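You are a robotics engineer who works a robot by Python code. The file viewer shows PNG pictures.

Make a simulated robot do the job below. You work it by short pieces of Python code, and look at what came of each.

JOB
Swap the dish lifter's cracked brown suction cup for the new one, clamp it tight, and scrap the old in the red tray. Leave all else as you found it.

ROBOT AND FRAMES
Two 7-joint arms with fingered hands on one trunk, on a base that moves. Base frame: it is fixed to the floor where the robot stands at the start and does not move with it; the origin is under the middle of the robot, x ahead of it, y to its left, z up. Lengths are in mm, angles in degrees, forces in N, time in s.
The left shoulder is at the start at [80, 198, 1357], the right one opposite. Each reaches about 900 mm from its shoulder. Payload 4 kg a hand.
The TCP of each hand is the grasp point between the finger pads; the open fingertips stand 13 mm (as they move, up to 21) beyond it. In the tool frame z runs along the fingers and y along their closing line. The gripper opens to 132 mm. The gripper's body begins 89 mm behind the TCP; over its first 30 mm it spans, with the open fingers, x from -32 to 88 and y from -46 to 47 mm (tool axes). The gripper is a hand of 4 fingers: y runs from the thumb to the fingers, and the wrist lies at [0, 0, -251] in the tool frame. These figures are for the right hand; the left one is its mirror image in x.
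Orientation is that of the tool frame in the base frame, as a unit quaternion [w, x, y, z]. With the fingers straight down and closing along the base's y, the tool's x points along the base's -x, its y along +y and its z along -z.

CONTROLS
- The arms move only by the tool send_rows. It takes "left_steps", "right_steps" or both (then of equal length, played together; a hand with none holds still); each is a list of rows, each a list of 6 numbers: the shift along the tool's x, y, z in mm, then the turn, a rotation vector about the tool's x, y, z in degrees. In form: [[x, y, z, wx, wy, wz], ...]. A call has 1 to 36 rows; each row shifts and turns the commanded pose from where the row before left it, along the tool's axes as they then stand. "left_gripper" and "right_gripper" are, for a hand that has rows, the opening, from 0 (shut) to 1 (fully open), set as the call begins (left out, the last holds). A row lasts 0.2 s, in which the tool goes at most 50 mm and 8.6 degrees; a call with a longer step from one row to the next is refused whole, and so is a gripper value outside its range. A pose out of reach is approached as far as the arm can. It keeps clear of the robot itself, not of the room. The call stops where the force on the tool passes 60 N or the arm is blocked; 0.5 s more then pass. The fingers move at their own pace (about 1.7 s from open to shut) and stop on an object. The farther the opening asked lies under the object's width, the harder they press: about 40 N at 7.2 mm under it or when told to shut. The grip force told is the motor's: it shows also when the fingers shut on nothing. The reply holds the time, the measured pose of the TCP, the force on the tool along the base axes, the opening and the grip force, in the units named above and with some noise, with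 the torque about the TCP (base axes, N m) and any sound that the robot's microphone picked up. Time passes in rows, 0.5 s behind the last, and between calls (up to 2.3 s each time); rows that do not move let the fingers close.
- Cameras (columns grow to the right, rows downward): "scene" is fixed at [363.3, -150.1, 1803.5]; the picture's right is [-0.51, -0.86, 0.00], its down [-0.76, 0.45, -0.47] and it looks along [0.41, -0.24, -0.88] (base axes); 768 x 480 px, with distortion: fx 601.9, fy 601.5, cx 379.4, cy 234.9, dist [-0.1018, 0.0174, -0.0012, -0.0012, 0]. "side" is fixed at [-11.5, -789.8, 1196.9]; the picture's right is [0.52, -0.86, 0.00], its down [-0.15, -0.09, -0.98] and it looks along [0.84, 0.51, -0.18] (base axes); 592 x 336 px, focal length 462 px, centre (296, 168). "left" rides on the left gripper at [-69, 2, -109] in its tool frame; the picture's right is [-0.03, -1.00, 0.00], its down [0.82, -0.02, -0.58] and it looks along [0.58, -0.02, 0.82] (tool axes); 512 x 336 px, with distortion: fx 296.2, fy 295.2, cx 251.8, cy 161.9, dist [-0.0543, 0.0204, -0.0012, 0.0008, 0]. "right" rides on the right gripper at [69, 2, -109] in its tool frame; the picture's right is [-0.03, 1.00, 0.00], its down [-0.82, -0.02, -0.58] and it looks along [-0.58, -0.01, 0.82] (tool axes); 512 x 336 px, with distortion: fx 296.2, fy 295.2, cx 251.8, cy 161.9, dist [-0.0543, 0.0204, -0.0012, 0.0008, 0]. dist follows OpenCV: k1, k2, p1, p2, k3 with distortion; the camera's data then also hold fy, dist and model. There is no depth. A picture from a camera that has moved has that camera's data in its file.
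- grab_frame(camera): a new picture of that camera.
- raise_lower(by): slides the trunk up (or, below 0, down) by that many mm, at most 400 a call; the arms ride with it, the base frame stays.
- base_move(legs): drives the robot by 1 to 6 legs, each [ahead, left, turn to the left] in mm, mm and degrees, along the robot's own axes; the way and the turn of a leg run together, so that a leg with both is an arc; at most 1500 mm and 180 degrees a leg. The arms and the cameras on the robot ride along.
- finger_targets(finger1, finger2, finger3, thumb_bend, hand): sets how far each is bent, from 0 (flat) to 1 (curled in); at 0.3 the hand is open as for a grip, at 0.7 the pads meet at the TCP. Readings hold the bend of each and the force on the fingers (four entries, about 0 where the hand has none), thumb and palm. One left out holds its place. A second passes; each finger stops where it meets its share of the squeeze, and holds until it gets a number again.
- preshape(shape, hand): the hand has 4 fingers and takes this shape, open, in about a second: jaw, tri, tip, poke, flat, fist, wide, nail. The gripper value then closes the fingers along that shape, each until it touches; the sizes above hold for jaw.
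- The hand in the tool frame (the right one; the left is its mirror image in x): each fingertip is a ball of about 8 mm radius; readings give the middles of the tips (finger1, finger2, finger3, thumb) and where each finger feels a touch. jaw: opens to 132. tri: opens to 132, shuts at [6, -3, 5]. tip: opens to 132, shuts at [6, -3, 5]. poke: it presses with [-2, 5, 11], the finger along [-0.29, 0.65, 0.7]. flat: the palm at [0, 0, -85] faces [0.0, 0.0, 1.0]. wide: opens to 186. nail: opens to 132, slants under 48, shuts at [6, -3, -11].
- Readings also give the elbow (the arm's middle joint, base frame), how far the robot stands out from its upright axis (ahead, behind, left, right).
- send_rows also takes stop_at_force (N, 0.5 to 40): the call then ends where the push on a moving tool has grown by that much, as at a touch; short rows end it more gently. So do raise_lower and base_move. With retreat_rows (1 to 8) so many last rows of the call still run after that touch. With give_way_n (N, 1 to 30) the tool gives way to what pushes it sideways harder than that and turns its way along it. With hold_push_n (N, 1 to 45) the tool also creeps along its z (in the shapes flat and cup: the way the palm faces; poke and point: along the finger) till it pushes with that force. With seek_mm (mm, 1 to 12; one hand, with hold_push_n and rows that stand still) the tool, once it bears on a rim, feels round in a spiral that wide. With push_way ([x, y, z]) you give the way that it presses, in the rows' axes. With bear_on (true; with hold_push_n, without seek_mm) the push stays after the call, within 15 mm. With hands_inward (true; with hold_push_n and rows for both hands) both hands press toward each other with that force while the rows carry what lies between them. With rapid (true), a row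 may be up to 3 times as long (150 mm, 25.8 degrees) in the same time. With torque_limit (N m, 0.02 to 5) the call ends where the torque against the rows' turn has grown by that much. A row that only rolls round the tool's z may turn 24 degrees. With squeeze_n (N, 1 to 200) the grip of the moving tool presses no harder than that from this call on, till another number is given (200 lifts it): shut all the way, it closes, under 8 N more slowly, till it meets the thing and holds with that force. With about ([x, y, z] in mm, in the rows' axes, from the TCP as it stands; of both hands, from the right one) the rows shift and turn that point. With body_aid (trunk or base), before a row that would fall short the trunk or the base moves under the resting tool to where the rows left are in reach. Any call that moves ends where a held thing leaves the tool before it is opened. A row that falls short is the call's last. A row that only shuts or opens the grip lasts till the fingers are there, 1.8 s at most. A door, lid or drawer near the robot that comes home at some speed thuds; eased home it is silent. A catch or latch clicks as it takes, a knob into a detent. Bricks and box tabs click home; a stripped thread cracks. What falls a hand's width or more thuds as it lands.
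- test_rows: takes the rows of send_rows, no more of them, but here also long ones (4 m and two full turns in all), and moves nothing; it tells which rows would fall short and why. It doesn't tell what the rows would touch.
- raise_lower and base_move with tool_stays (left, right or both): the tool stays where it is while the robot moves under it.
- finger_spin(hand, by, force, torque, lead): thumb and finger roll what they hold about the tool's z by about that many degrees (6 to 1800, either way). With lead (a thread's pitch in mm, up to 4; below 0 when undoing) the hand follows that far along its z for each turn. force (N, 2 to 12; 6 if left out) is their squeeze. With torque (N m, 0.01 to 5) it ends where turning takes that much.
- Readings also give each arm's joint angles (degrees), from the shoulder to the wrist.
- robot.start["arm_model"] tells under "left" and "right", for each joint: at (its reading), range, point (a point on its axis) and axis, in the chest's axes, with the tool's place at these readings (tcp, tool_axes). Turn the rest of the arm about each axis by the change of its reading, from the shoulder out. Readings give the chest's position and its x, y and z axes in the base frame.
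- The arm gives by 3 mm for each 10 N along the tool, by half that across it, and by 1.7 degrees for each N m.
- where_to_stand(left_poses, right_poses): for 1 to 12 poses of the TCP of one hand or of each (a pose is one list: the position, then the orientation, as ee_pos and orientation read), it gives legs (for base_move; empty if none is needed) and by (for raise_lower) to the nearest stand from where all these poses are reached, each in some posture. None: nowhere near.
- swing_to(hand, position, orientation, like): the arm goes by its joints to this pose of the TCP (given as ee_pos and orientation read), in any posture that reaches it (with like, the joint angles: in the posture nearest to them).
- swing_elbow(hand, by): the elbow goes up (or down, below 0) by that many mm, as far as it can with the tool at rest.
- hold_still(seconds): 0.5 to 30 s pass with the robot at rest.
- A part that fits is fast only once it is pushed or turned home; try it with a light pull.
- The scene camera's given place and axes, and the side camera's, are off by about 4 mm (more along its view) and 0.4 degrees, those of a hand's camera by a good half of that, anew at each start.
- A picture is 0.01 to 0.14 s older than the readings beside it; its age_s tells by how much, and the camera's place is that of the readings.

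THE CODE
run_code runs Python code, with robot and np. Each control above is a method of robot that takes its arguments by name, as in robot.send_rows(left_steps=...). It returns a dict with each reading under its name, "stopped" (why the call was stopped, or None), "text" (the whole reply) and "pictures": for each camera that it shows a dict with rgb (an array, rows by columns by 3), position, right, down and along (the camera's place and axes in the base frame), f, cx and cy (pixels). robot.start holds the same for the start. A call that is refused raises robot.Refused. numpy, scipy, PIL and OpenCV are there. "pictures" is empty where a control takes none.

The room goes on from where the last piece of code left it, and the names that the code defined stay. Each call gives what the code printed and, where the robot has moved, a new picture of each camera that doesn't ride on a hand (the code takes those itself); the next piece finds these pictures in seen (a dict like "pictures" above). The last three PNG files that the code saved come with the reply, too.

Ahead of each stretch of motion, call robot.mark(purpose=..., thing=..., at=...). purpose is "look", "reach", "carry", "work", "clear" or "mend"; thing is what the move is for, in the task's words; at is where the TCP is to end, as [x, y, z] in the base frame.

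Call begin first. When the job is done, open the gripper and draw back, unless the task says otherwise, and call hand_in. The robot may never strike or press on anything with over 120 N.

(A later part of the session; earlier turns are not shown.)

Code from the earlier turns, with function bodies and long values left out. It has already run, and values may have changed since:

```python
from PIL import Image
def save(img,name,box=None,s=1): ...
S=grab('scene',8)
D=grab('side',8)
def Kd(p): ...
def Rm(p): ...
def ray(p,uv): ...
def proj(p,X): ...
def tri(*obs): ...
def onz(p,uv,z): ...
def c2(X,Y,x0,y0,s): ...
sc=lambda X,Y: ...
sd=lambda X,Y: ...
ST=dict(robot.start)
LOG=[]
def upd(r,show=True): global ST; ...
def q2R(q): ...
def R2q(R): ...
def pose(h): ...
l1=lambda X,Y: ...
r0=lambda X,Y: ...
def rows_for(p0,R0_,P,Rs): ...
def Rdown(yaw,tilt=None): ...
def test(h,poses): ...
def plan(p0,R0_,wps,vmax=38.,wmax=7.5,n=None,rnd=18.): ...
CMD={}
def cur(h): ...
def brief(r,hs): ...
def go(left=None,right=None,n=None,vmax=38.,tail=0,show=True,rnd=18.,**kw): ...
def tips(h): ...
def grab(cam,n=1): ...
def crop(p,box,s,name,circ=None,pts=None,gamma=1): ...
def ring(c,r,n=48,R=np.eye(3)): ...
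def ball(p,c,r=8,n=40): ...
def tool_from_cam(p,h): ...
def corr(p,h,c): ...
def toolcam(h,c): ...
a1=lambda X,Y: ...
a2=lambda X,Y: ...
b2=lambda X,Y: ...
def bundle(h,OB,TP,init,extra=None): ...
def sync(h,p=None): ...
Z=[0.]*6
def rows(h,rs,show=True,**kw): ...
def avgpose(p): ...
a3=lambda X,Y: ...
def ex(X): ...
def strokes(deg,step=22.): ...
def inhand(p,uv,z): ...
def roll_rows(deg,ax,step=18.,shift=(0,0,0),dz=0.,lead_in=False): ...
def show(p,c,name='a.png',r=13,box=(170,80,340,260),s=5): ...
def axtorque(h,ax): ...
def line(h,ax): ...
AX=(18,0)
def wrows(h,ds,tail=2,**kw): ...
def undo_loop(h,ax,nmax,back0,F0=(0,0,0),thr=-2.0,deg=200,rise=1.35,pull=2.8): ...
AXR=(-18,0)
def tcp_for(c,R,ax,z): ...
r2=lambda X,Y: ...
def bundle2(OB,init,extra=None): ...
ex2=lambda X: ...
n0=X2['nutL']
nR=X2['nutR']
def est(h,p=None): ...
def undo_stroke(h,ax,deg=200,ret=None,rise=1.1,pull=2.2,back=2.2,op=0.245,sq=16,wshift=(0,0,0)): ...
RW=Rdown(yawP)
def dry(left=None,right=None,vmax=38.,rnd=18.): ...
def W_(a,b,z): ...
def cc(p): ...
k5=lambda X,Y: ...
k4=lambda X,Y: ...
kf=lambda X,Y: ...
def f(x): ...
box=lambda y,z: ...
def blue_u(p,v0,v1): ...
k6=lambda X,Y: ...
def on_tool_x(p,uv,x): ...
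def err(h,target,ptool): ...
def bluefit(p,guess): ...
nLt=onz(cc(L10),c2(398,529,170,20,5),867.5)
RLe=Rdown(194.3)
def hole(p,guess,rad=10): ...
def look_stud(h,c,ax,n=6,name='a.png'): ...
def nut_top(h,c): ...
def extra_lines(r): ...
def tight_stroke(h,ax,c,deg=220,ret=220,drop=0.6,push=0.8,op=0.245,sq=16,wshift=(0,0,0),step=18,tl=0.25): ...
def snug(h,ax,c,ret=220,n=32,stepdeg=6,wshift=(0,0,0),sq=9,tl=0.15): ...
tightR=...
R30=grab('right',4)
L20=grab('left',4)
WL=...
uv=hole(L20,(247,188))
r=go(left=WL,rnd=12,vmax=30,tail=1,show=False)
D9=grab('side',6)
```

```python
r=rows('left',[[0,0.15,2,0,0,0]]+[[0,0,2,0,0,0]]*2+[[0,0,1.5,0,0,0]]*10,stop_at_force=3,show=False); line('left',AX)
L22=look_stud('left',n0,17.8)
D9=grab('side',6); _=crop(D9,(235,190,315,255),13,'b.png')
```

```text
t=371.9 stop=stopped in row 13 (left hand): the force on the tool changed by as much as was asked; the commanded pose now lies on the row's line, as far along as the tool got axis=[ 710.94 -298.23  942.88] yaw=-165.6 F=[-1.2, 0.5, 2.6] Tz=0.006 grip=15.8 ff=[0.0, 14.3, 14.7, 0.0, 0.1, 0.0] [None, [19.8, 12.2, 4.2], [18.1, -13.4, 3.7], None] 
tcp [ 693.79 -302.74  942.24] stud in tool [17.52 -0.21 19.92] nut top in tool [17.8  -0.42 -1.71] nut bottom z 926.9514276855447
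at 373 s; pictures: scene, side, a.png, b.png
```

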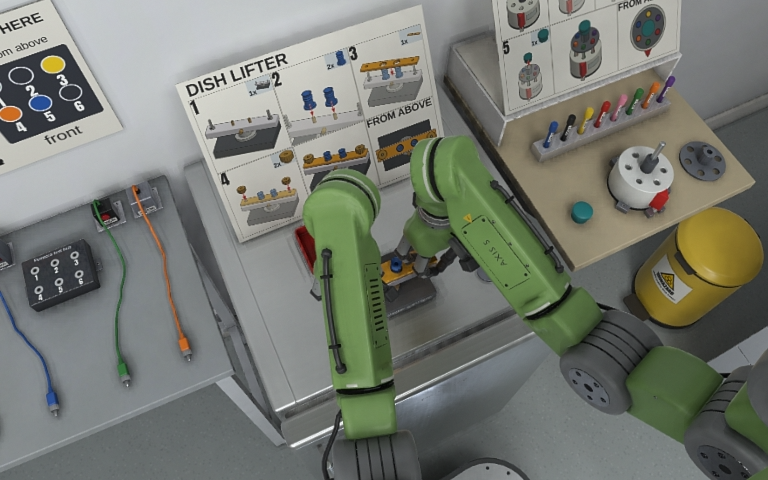

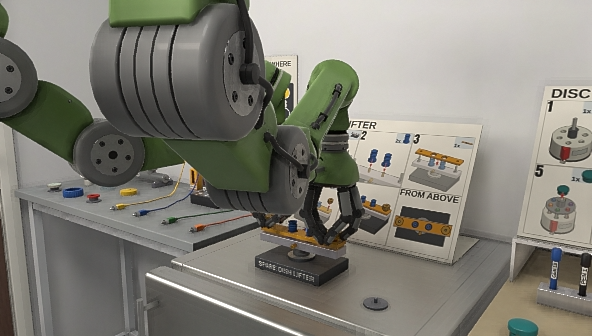

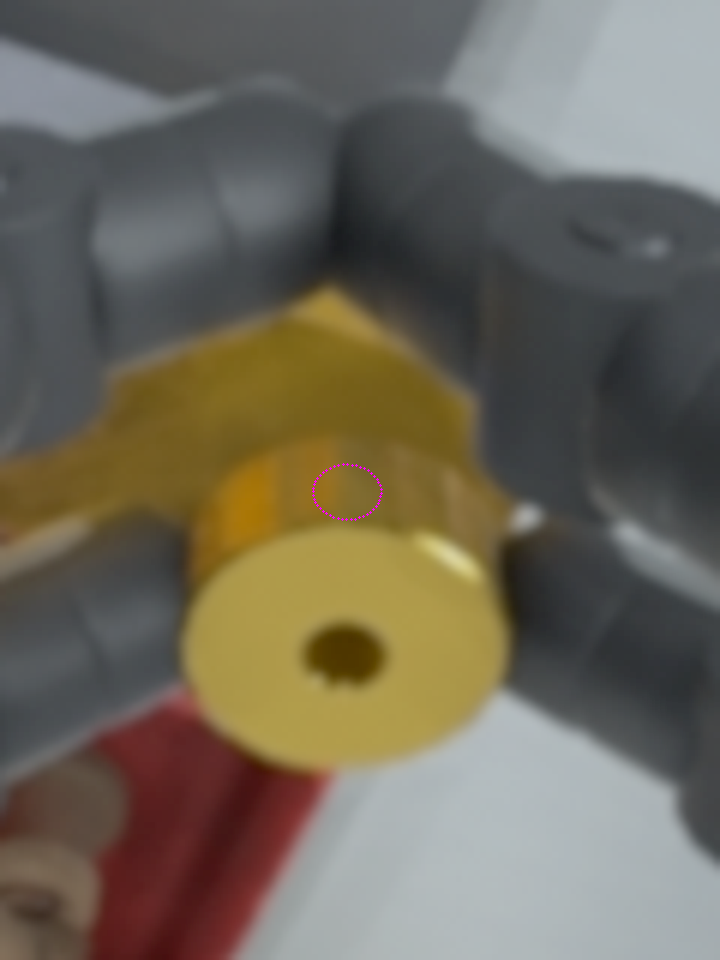

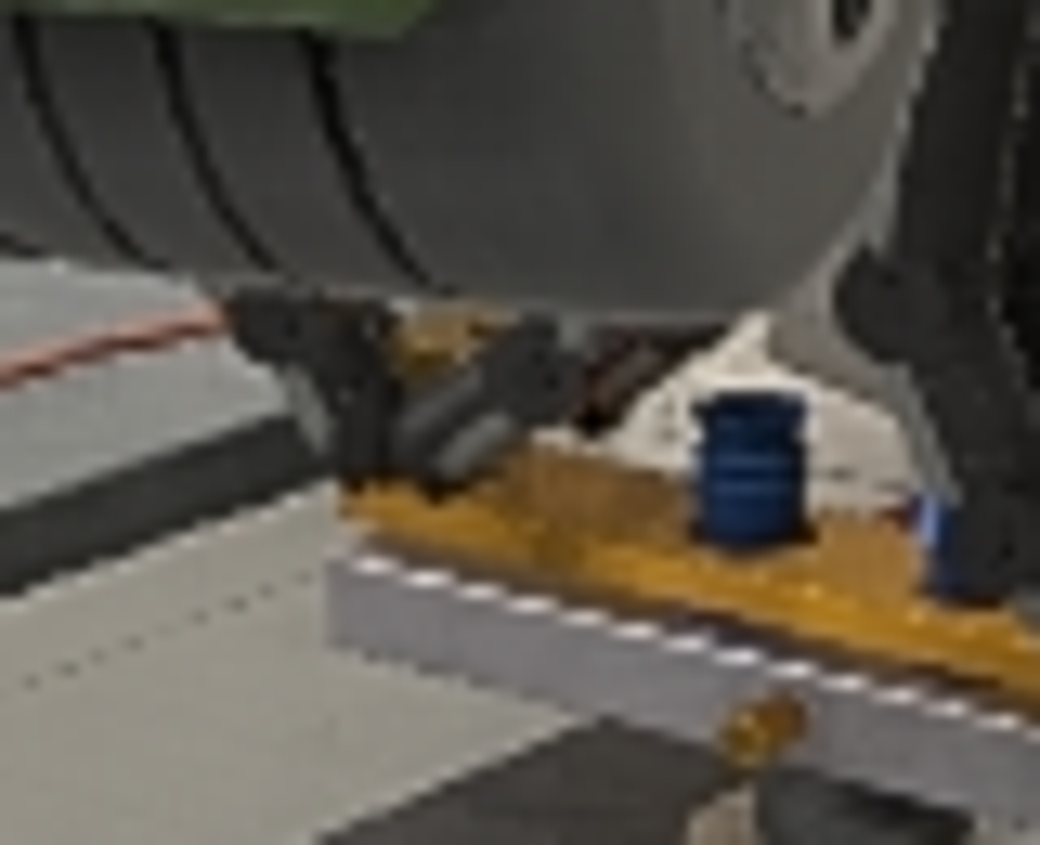

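```python
robot.mark(purpose='work',thing='screw down the left thumb nut',at=list(tcp_for(n0,RW,AX,938.5)))
r=rows('left',roll_rows(220,AX,step=14,dz=0.8)+[Z,Z],rapid=True,torque_limit=0.3,show=False); line('left',AX); print(r.get('left_mean force'),extra_lines(r),'top',nut_top('left',n0))
tightL=220
if not r['stopped']:
    F=np.array(r['left_mean force'])
    for i in range(5):
        r=tight_stroke('left',AX,n0,wshift=np.clip([0.1*F[0],0.1*F[1],0],-0.7,0.7),push=1.2,drop=0.65,tl=0.25)
        if r is None or r['stopped']: break
        tightL+=220; F=np.array(r['left_mean force'])
print(tightL); line('right',AXR)
L23=grab('left',4); _=show(L23,n0)
```

```text
t=377.3 stop=None axis=[ 710.34 -297.47  942.99] yaw=-25.4 F=[-1.7, -0.6, -0.9] Tz=0.047 grip=16.7 ff=[0.0, 13.7, 15.1, 0.0, 0.0, 0.0] [None, [17.6, 12.9, 4.7], [18.7, -12.3, 5.6], None] 
[-0.89, -0.93, -0.27] [] top 945.4
  open: axis at [ 710.   -298.1   944.74] F [-0.5, 0.1, 0.0] None
t=387.1 stop=None axis=[ 711.27 -297.41  942.94] yaw=-25.7 F=[-1.9, 1.0, 1.8] Tz=0.001 grip=15.5 ff=[0.0, 14.3, 14.7, 0.0, 0.1, 0.1] [None, [19.0, 13.3, 4.1], [17.6, -11.7, 4.2], None] 
  mean F [-1.82, 0.6, 1.65] [] top 944.2
  open: axis at [ 711.42 -299.17  942.98] F [1.1, 0.5, -0.7] None
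t=395.9 stop=None axis=[ 710.51 -298.14  940.89] yaw=-25.9 F=[-1.8, -0.3, 1.2] Tz=0.021 grip=16.3 ff=[0.1, 14.5, 15.3, 0.0, 0.0, 0.0] [None, [19.4, 12.2, 4.8], [18.1, -12.9, 4.7], None] 
  mean F [-1.35, -0.4, 0.74] [] top 943.4
  open: axis at [ 711.52 -297.37  943.  ] F [0.8, -0.7, 0.2] None
t=404.8 stop=None axis=[ 709.81 -297.64  940.96] yaw=-25.9 F=[-4.4, 0.5, -1.5] Tz=0.023 grip=16.4 ff=[0.1, 13.1, 15.0, 0.0, 0.0, 0.0] [None, [18.5, 12.2, 4.3], [18.0, -11.6, 4.1], None] 
  mean F [-3.76, 0.22, -1.09] [] top 943.1
  open: axis at [ 709.85 -297.47  941.24] F [0.1, 0.4, 1.1] None
t=417.8 stop=None axis=[ 710.72 -298.81  941.29] yaw=-26.0 F=[-1.4, -1.1, -1.0] Tz=0.071 grip=15.9 ff=[0.0, 13.8, 15.4, 0.0, 0.0, 0.1] [None, [19.1, 11.9, 4.0], [18.1, -12.6, 5.0], None] 
  mean F [-0.71, -1.2, -0.91] [] top 941.8
  open: axis at [ 711.44 -298.13  940.2 ] F [0.1, -0.4, -0.8] None
t=430.5 stop=None axis=[ 710.52 -297.81  940.51] yaw=-26.0 F=[-5.2, -1.3, -1.5] Tz=-0.012 grip=16.1 ff=[0.0, 12.0, 15.7, 0.0, 0.0, 0.1] [None, [18.7, 12.8, 3.7], [18.1, -12.5, 3.4], None] 
  mean F [-5.11, -0.93, -0.52] [] top 942.0
1320
t=430.5 stop=None axis=[ 695.99 -440.98  939.33] yaw=2.3 F=[0.9, -0.5, -1.6] Tz=0.050 grip=8.9 ff=[0.0, 7.4, 7.8, 0.0, 0.1, 0.1] [None, [-18.6, 11.0, 4.6], [-18.3, -13.5, 5.4], None] 
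tcp [ 725.86 -305.8   940.07] thing in tool [16.89  0.21  0.57]
at 431 s; pictures: scene, side, a.png
```

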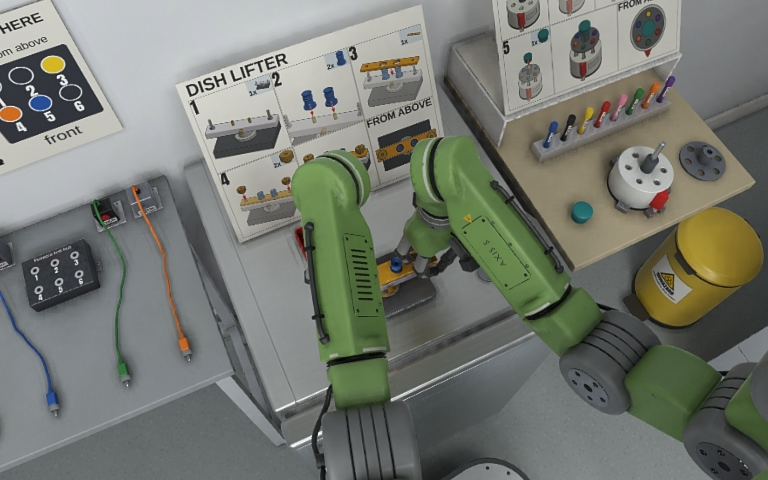

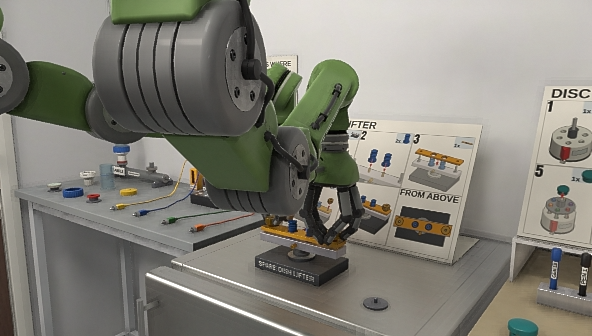

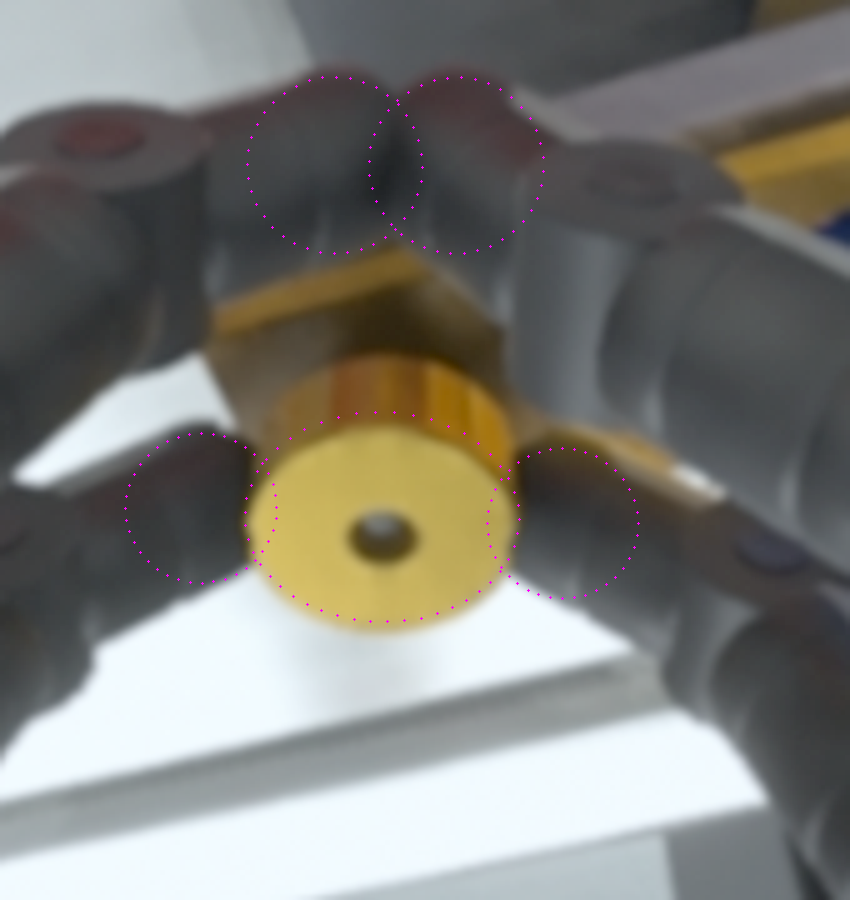

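```python
r=snug('left',AX,n0,wshift=(-0.5,-0.1,-0.5),sq=14,tl=0.17)
L24=grab('left',4); _=show(L24,n0)
```

```text
open: axis at [ 708.65 -298.7   941.06] F [-0.1, -0.2, -1.1] None
t=447.2 stop=None axis=[ 711.41 -298.41  940.5 ] yaw=1.9 F=[2.3, 4.8, -0.5] Tz=0.095 grip=13.9 ff=[0.1, 15.7, 11.9, 0.1, 0.1, 0.1] [None, [18.1, 13.1, 6.1], [18.1, -12.3, 5.5], None] 
[] [0.03, 0.0, 0.01] top 941.5
tcp [ 728.85 -297.69  940.41] thing in tool [18.07  0.14  0.83]
at 447 s; pictures: scene, side, a.png
```

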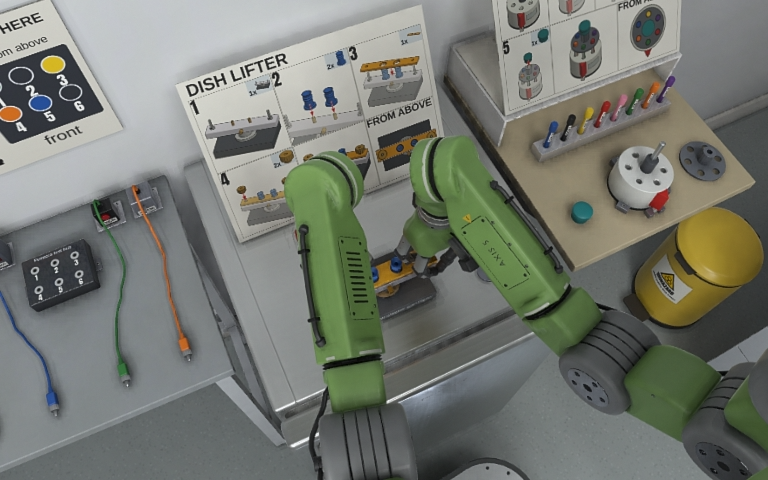

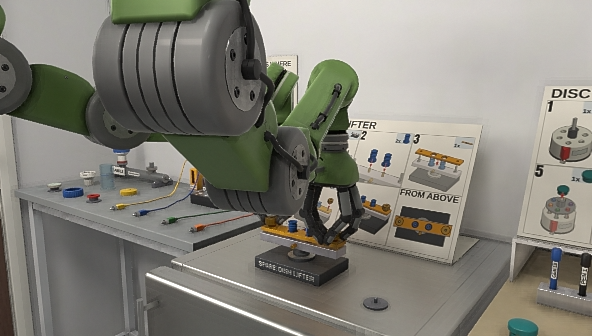

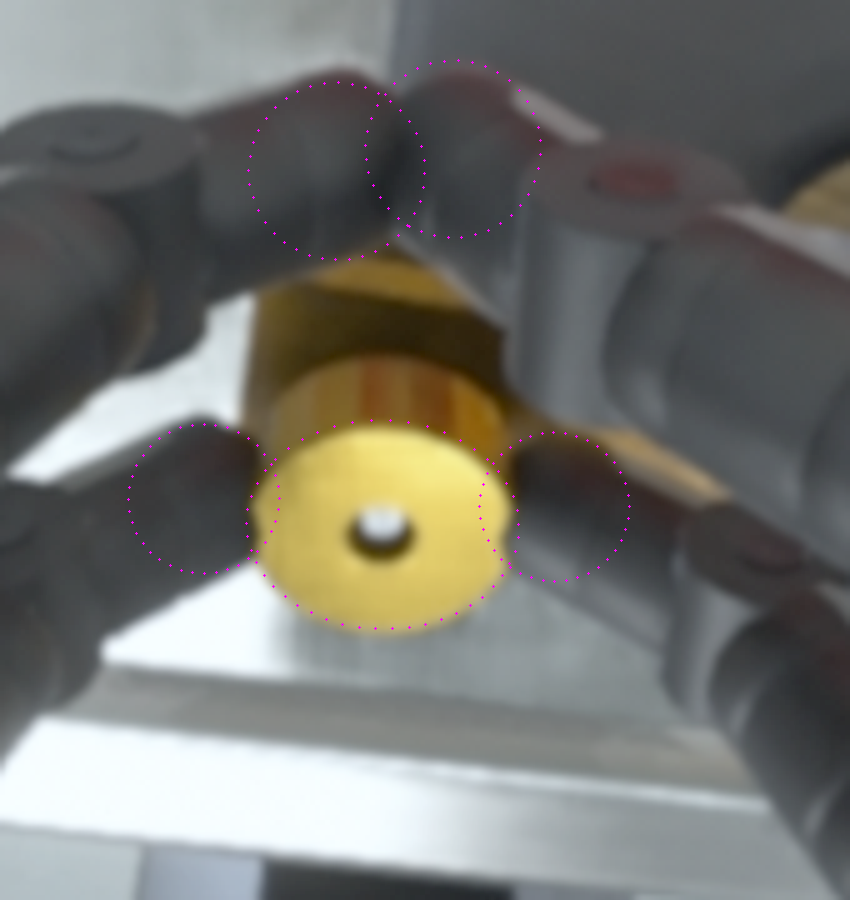

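```python
def tighten(h,ax,steps,goal,sq=28,first=True):
    for i,a in enumerate(steps):
        pre=[Z,Z] if (i==0 and first) else []
        n=int(np.ceil(a/3.5))
        r=rows(h,pre+[[0,0,0,0,0,a/n]]*n,about=[ax[0],ax[1],0],torque_limit=0.5,show=False,squeeze_n=sq,**{h+'_gripper':0.0}); line(h,ax)
        if extra_lines(r): print(extra_lines(r))
        if r['stopped'] or axtorque(h,ax)>goal: break
tighten('left',AX,[7,7,7,7],0.33)
L25=grab('left',4); _=show(L25,n0)
```

```text
t=448.2 stop=None axis=[ 711.96 -298.12  940.67] yaw=-4.7 F=[0.1, 1.2, -1.9] Tz=0.132 grip=28.2 ff=[0.0, 26.1, 24.6, 0.1, 0.0, 0.0] [None, [18.3, 13.1, 5.7], [19.2, -11.2, 3.7], None] 
t=449.0 stop=None axis=[ 711.68 -297.81  941.31] yaw=-11.8 F=[0.7, 1.2, -0.2] Tz=0.184 grip=28.0 ff=[0.1, 26.6, 25.6, 0.0, 0.0, 0.0] [None, [18.3, 12.5, 4.8], [19.3, -11.5, 4.8], None] 
t=449.7 stop=None axis=[ 709.63 -299.58  939.53] yaw=-18.5 F=[2.5, -0.5, -0.4] Tz=0.206 grip=27.5 ff=[0.0, 26.4, 26.8, 0.1, 0.1, 0.0] [None, [17.9, 13.6, 5.2], [18.9, -12.2, 4.5], None] 
t=450.3 stop=None axis=[ 711.94 -299.57  939.65] yaw=-25.4 F=[0.5, 0.2, 0.2] Tz=0.257 grip=27.7 ff=[0.1, 27.2, 27.0, 0.0, 0.1, 0.0] [None, [18.4, 12.8, 4.9], [19.1, -11.3, 3.5], None] 
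tcp [ 727.19 -306.44  939.56] thing in tool [18.38  0.42 -0.05]
at 450 s; pictures: scene, side, a.png
```

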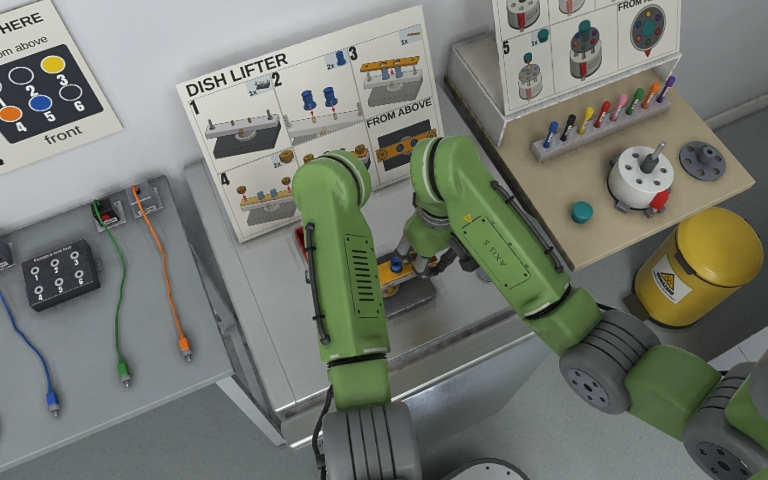

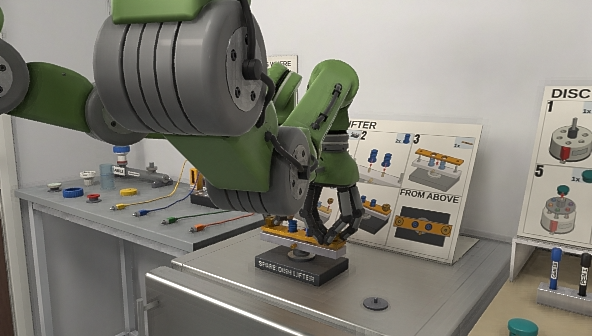

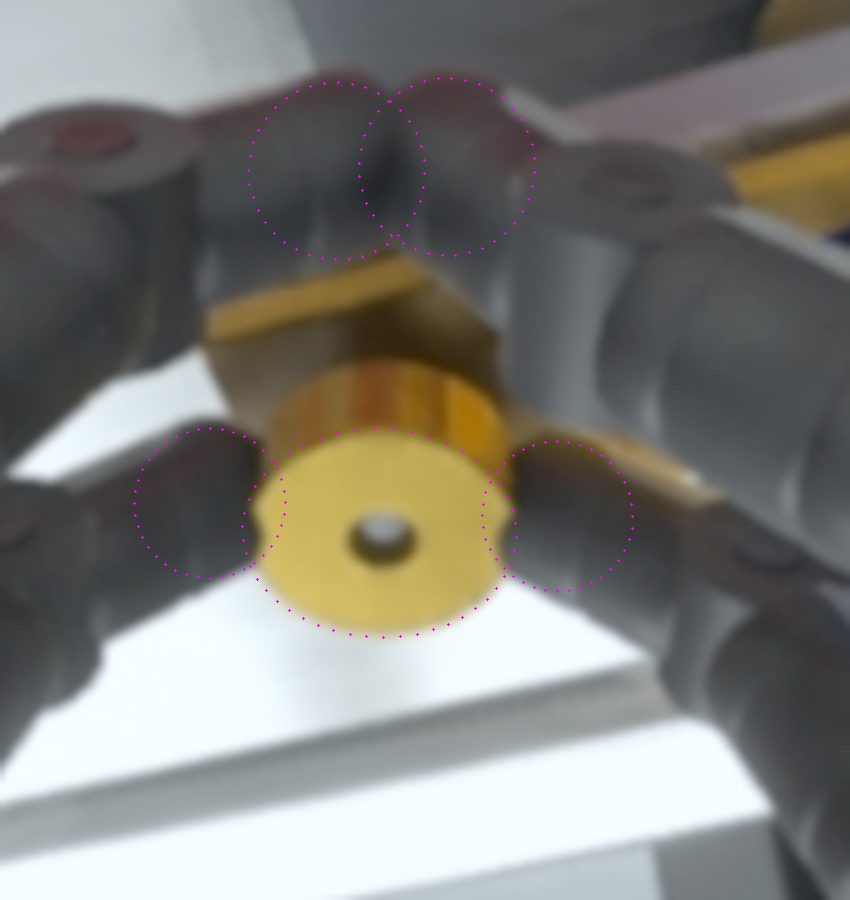

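```python
robot.mark(purpose='work',thing='tighten both thumb nuts',at=list(tcp_for(nR,Rdown(0),AXR,938.5)))
lr=[Z,Z]+roll_rows(-55,AX,step=18,dz=1.0); rr=[Z,Z]+roll_rows(-55,AXR,step=18,dz=0.8)
r=upd(robot.send_rows(left_steps=lr,right_steps=rr,left_gripper=0.245,right_gripper=0.245,rapid=True),False); line('left',AX); line('right',AXR)
r=upd(robot.send_rows(left_steps=[Z]*4,right_steps=[Z]*4,left_gripper=0.0,right_gripper=0.0,squeeze_n=30),False); line('left',AX); line('right',AXR)
print('right'); tighten('right',AXR,[14,14,10,7,7,7],0.40,sq=30,first=False)
R31=grab('right',4); _=show(R31,nR)
```

```text
t=452.8 stop=None axis=[ 710.   -299.01  941.33] yaw=29.3 F=[-0.9, 0.1, 0.2] Tz=0.049 grip=0.1 ff=[0.1, 0.0, 0.1, 0.0, 0.0, 0.1]  
t=452.8 stop=None axis=[ 696.13 -440.5   937.98] yaw=57.6 F=[-0.1, -0.6, -0.1] Tz=0.024 grip=0.0 ff=[0.1, 0.0, 0.1, 0.0, 0.0, 0.0]  
t=455.3 stop=None axis=[ 710.95 -298.62  940.88] yaw=29.0 F=[-0.3, -0.3, -2.4] Tz=-0.092 grip=30.2 ff=[0.0, 25.2, 25.6, 0.0, 0.1, 0.0] [None, [19.2, 13.9, 4.1], [17.8, -11.1, 3.8], None] 
t=455.3 stop=None axis=[ 695.   -440.04  937.65] yaw=57.4 F=[-0.6, 1.2, -3.5] Tz=-0.071 grip=29.9 ff=[0.1, 27.5, 26.4, 0.1, 0.1, 0.0] [None, [-17.4, 12.3, 4.0], [-19.6, -13.5, 4.3], None] 
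right
t=456.4 stop=None axis=[ 696.02 -440.47  936.69] yaw=43.7 F=[0.5, 0.7, -3.7] Tz=0.137 grip=29.7 ff=[0.0, 27.0, 27.0, 0.0, 0.1, 0.1] [None, [-17.5, 11.4, 3.7], [-19.0, -13.4, 5.2], None] 
t=457.8 stop=None axis=[ 695.98 -441.05  936.75] yaw=29.4 F=[-1.0, -1.0, -3.3] Tz=0.217 grip=29.9 ff=[0.1, 27.6, 26.9, 0.1, 0.1, 0.1] [None, [-17.5, 12.8, 3.5], [-18.7, -13.0, 4.1], None] 
t=458.6 stop=None axis=[ 695.3  -440.8   937.11] yaw=20.1 F=[0.1, 0.3, -3.6] Tz=0.256 grip=29.7 ff=[0.1, 27.9, 27.5, 0.0, 0.1, 0.0] [None, [-18.5, 11.8, 3.6], [-17.8, -13.4, 3.9], None] 
t=459.3 stop=None axis=[ 695.76 -438.93  936.82] yaw=12.7 F=[-2.6, -0.8, -1.9] Tz=0.284 grip=30.7 ff=[0.1, 28.5, 29.1, 0.0, 0.0, 0.1] [None, [-19.2, 12.6, 3.7], [-17.7, -13.0, 3.9], None] 
t=459.9 stop=None axis=[ 696.49 -441.06  938.21] yaw=6.2 F=[-0.9, 1.3, -3.8] Tz=0.315 grip=29.8 ff=[0.0, 29.8, 28.9, 0.0, 0.1, 0.0] [None, [-18.3, 12.3, 3.6], [-18.4, -13.1, 4.6], None] 
t=460.5 stop=None axis=[ 695.3  -440.99  937.19] yaw=-0.9 F=[-0.4, -1.7, -3.9] Tz=0.331 grip=29.8 ff=[0.0, 29.0, 31.2, 0.0, 0.1, 0.0] [None, [-18.7, 11.9, 4.3], [-17.7, -13.8, 4.4], None] 
tcp [ 678.19 -440.66  937.35] thing in tool [-18.5   -0.42  -2.3 ]
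at 461 s; pictures: scene, side, a.png
```

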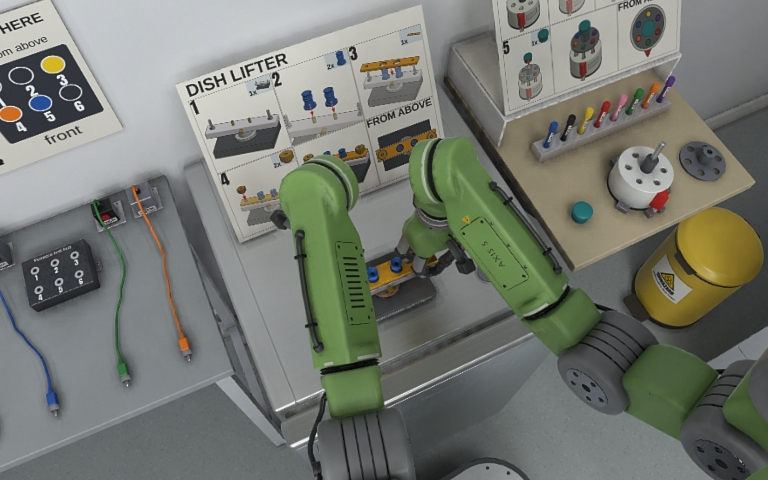

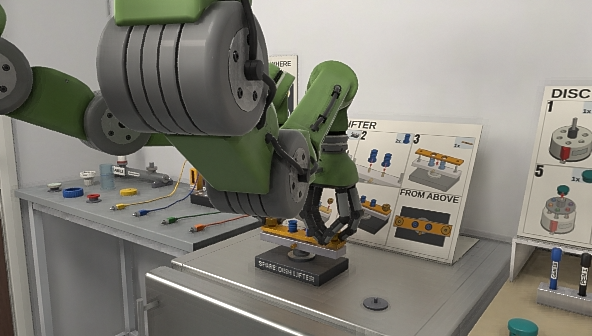

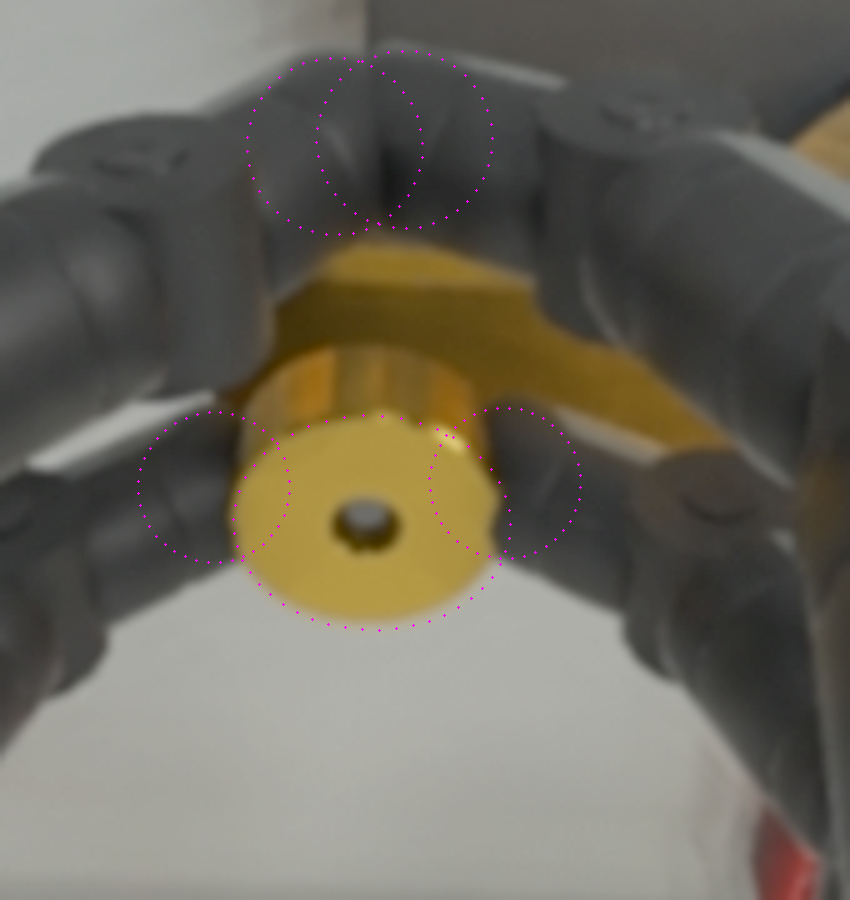

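```python
for l in LOG[-9:]: print(l['time_s'],l['right_fingertips'],l['right_bend'],l['right_gripper_width'],l['right_wrist_torque'])
print(ST['left_fingertips'])
Image.fromarray(np.hstack([crop(p,(200,120,295,215),7,None,gamma=0.7) for p in (R30,R31)])).save('a.png')
D9=grab('side',6); _=crop(D9,(255,200,375,285),10,'b.png')
```

```text
450.3 [[18.3, 6.9, 4.4], [-18.0, 18.2, 5.0], [-17.9, -17.9, 5.1], [17.8, -5.0, 3.8]] [0.71, 0.64, 0.64, 0.7] 5.5 [0.02, 0.01, 0.03]
452.8 [[19.0, 24.5, 5.0], [-18.1, 23.9, 4.7], [-18.3, -24.3, 5.0], [17.6, -23.9, 4.5]] [0.6, 0.6, 0.6, 0.6] 32.8 [-0.06, -0.01, 0.02]
455.3 [[18.2, 3.7, 3.8], [-17.5, 14.0, 4.2], [-17.8, -15.8, 3.7], [17.7, -2.1, 3.9]] [0.72, 0.67, 0.66, 0.72] 3.9 [-0.03, 0.06, -0.05]
456.4 [[18.2, 3.7, 3.8], [-18.5, 12.5, 3.9], [-17.8, -15.8, 3.7], [17.7, -2.1, 3.9]] [0.72, 0.67, 0.66, 0.72] 3.8 [-0.06, 0.06, 0.14]
457.8 [[18.2, 3.7, 3.8], [-18.5, 12.5, 3.9], [-17.8, -15.8, 3.7], [17.7, -2.1, 3.9]] [0.72, 0.67, 0.66, 0.72] 3.8 [-0.04, 0.06, 0.21]
458.6 [[18.2, 3.7, 3.8], [-18.5, 12.5, 3.9], [-17.8, -15.8, 3.7], [17.7, -2.1, 3.9]] [0.72, 0.67, 0.66, 0.72] 3.8 [-0.04, 0.04, 0.26]
459.3 [[18.2, 3.7, 3.8], [-18.5, 12.5, 3.9], [-17.8, -15.8, 3.7], [17.7, -2.1, 3.9]] [0.72, 0.67, 0.66, 0.72] 3.8 [0.02, 0.07, 0.28]
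459.9 [[18.2, 3.7, 3.8], [-18.6, 13.4, 3.9], [-17.8, -15.8, 3.7], [17.7, -2.1, 3.9]] [0.72, 0.67, 0.66, 0.72] 3.8 [0.03, 0.1, 0.34]
460.5 [[18.2, 3.7, 3.8], [-18.0, 12.4, 3.6], [-17.8, -15.8, 3.7], [17.7, -2.1, 3.9]] [0.72, 0.67, 0.65, 0.72] 3.8 [0.03, 0.01, 0.3]
[[-16.9, 3.2, 3.0], [18.4, 15.7, 3.8], [17.7, -13.1, 4.5], [-17.3, -4.3, 4.1]]
at 461 s; pictures: a.png, b.png
```

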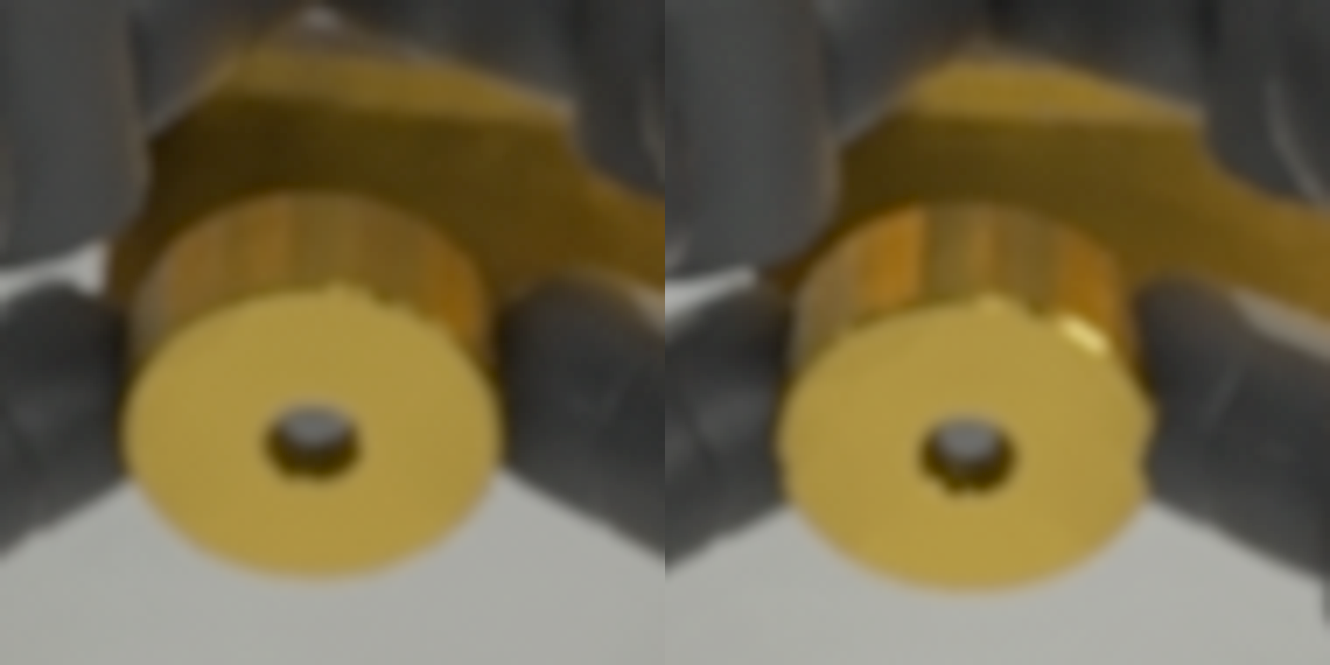

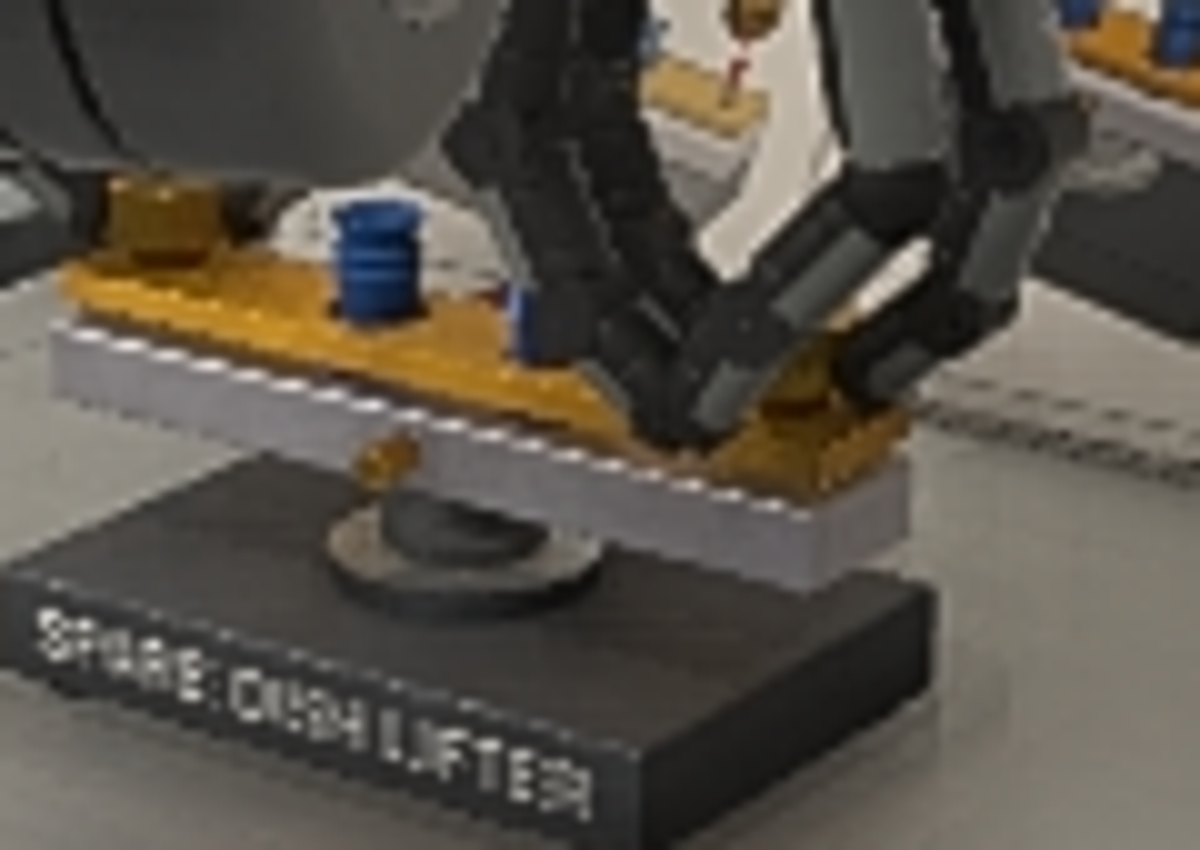

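```python
print('right'); tighten('right',AXR,[10,7,7],0.40,sq=30,first=False)
print('left'); tighten('left',AX,[20,14,7,7,7],0.40,sq=30,first=False)
line('right',AXR)
L26=grab('left',4); R32=grab('right',4)
Image.fromarray(np.hstack([crop(p,(200,120,295,215),7,None,gamma=0.7) for p in (L26,R32)])).save('a.png')
```

```text
right
t=461.5 stop=None axis=[ 695.27 -440.71  937.  ] yaw=-10.9 F=[1.6, -1.0, -2.7] Tz=0.462 grip=30.1 ff=[0.0, 31.7, 32.3, 0.1, 0.0, 0.0] [None, [-18.7, 13.1, 4.1], [-17.0, -13.3, 4.4], None] 
left
t=463.3 stop=None axis=[ 710.67 -298.09  940.67] yaw=9.9 F=[2.3, -2.2, -1.5] Tz=0.304 grip=30.1 ff=[0.1, 25.9, 28.8, 0.0, 0.0, 0.1] [None, [17.9, 13.0, 4.1], [19.5, -10.5, 4.3], None] 
t=464.4 stop=None axis=[ 710.45 -299.97  940.83] yaw=-4.2 F=[0.4, -1.5, 0.6] Tz=0.374 grip=30.2 ff=[0.0, 28.4, 30.7, 0.0, 0.1, 0.0] [None, [18.2, 13.9, 3.1], [18.8, -12.4, 4.6], None] 
t=465.2 stop=None axis=[ 710.63 -299.26  940.67] yaw=-11.0 F=[1.6, -1.4, 2.8] Tz=0.351 grip=29.7 ff=[0.0, 30.6, 30.9, 0.0, 0.0, 0.0] [None, [17.5, 14.0, 4.8], [19.7, -11.4, 3.3], None] 
t=465.9 stop=None axis=[ 710.58 -299.25  939.11] yaw=-17.9 F=[-1.1, 1.0, 1.4] Tz=0.471 grip=30.5 ff=[0.0, 32.6, 32.1, 0.0, 0.1, 0.1] [None, [17.9, 14.1, 4.3], [18.4, -12.0, 3.8], None] 
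t=465.9 stop=None axis=[ 695.08 -440.77  937.13] yaw=-10.8 F=[1.7, -0.1, -3.5] Tz=0.446 grip=30.0 ff=[0.0, 31.5, 31.7, 0.0, 0.0, 0.0] [None, [-19.5, 12.4, 5.0], [-17.4, -13.2, 4.4], None]
at 466 s; pictures: scene, side, a.png
```

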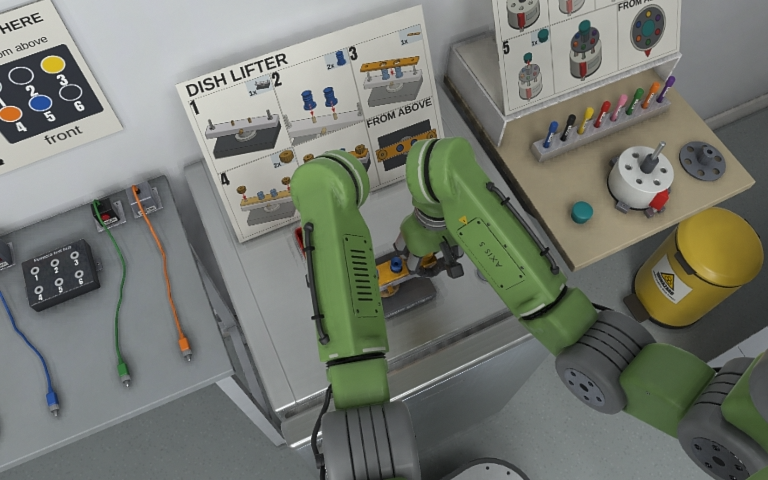

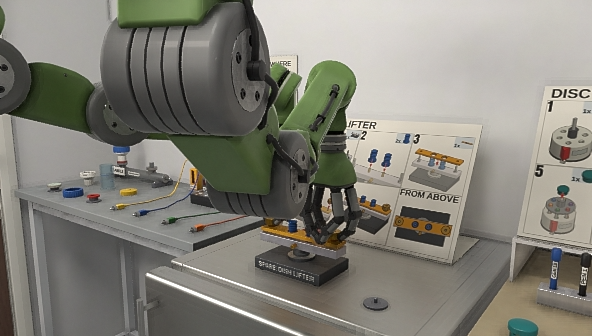

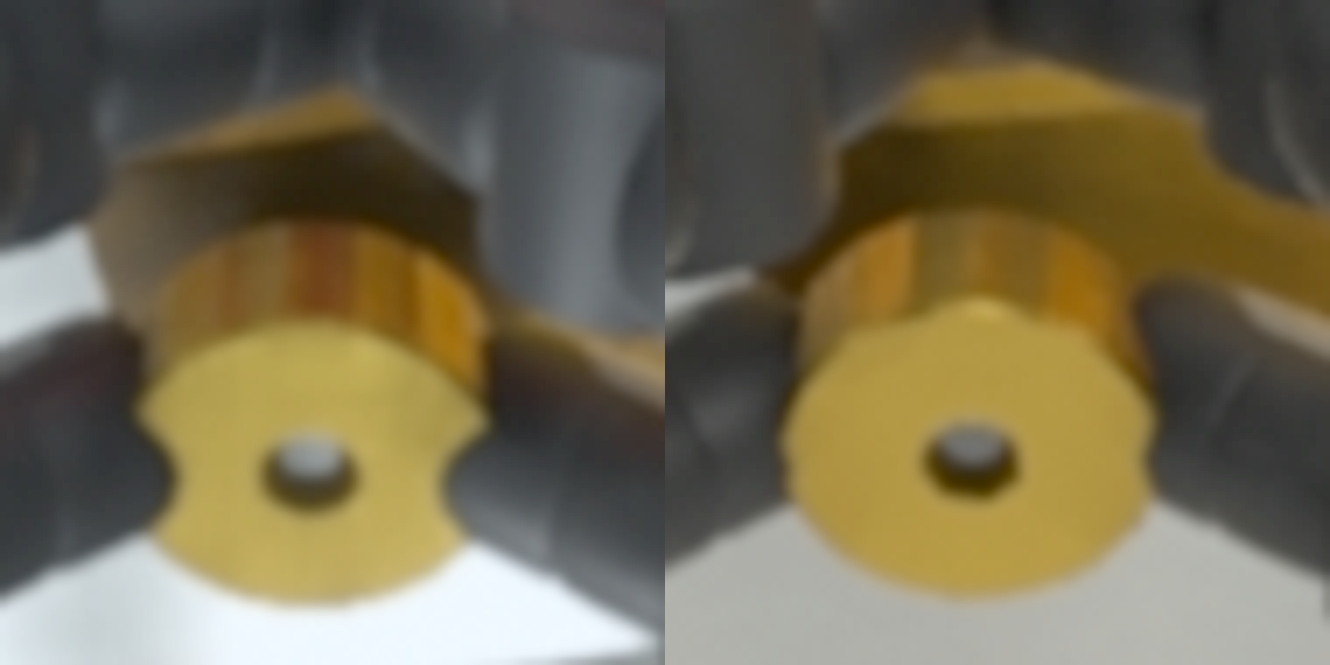

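```python
robot.mark(purpose='clear',thing='the tightened thumb nuts',at=[640,-170,1030])
up=[Z,Z,Z,[0,0,-6,0,0,0],[0,0,-16,0,0,0],[0,0,-24,0,0,0]]
r=upd(robot.send_rows(left_steps=up,right_steps=up,left_gripper=0.26,right_gripper=0.26,squeeze_n=200),False); line('left',AX); line('right',AXR); print(extra_lines(r))
L27=grab('left',1); R33=grab('right',1)
CMD['left']=pose('left'); CMD['right']=pose('right')
WL=[([700,-250,1015],Rdown(-10)),([640,-130,1025],Rdown(0))]; WR=[([660,-500,1015],Rdown(-5)),([600,-620,1025],Rdown(0))]
if dry(WL,WR,rnd=25):
    r=go(left=WL,right=WR,left_gripper=1.0,right_gripper=1.0,rnd=25)
S2=grab('scene',8); D2=grab('side',8)
Image.fromarray(np.vstack([crop(p,(280,200,520,360),4,None) for p in (S,S2)])).save('a.png')
Image.fromarray(np.vstack([crop(p,(245,205,405,320),6,None) for p in (D,D2)])).save('b.png')
Image.fromarray(np.hstack([L27['rgb'],R33['rgb']])).resize((1536,504)).save('c.png')
```

```text
t=468.2 stop=None axis=[ 710.97 -297.88  985.1 ] yaw=-18.9 F=[0.8, -0.1, -0.3] Tz=-0.007 grip=0.2 ff=[0.0, 0.0, 0.0, 0.1, 0.0, 0.0]  
t=468.2 stop=None axis=[ 694.73 -441.05  985.5 ] yaw=-11.7 F=[0.5, -0.3, -0.8] Tz=-0.027 grip=0.0 ff=[0.0, 0.0, 0.0, 0.0, 0.0, 0.1]  
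[]
8 every row is in reach
left fingertips at the last pose, as now bent (base frame): [[658.0, -106.0, 1021.0], [622.0, -106.0, 1021.0], [622.0, -156.0, 1021.0], [658.0, -156.0, 1021.0]]
right fingertips at the last pose, as now bent (base frame): [[584.0, -594.0, 1019.0], [620.0, -594.0, 1018.0], [620.0, -644.0, 1020.0], [584.0, -644.0, 1018.0]]
t 470.9 stopped: None
   left_ee_pos: [638.0, -131.0, 1024.2]
   left_orientation: [-0.001, 0.004, 1.0, 0.001]
   left_force: [-0.1, 0.2, 1.2]
   left_wrist_torque: [0.01, 0.04, 0.02]
   left_gripper_width: 131.6
   left_finger_force: 0.1
   left_bend: [0.3, 0.3, 0.3, 0.3]
   left_finger forces: [0.0, 0.0, 0.1, 0.0, 0.0, 0.0]
   left_fingertips: [[-18.0, 74.1, 5.2], [18.0, 73.2, 5.4], [17.2, -74.0, 5.5], [-17.7, -75.8, 5.1]]
   left_joint angles: [-0.2, -30.6, 90.1, 55.8, 114.5, 154.2, -155.6]
   right_ee_pos: [599.9, -618.8, 1023.0]
   right_orientation: [-0.001, -0.001, 1.0, -0.002]
   right_force: [0.0, 0.1, 0.0]
   right_wrist_torque: [-0.01, -0.02, -0.01]
   right_gripper_width: 131.8
   right_finger_force: 0.0
   right_bend: [0.3, 0.3, 0.3, 0.3]
   right_finger forces: [0.0, 0.0, 0.0, 0.0, 0.0, 0.1]
   right_fingertips: [[17.2, 74.5, 5.2], [-17.1, 74.8, 5.0], [-18.0, -74.4, 5.1], [17.7, -74.3, 4.6]]
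   right_joint angles: [15.9, -36.1, 88.4, 64.9, 109.0, 160.3, 3.0]
   left joints allow a turn about the tool's z of: [20.0, -330.0]
   right joints allow a turn about the tool's z of: [170.0, -180.0]
at 471 s; pictures: scene, side, a.png, b.png, c.png
```

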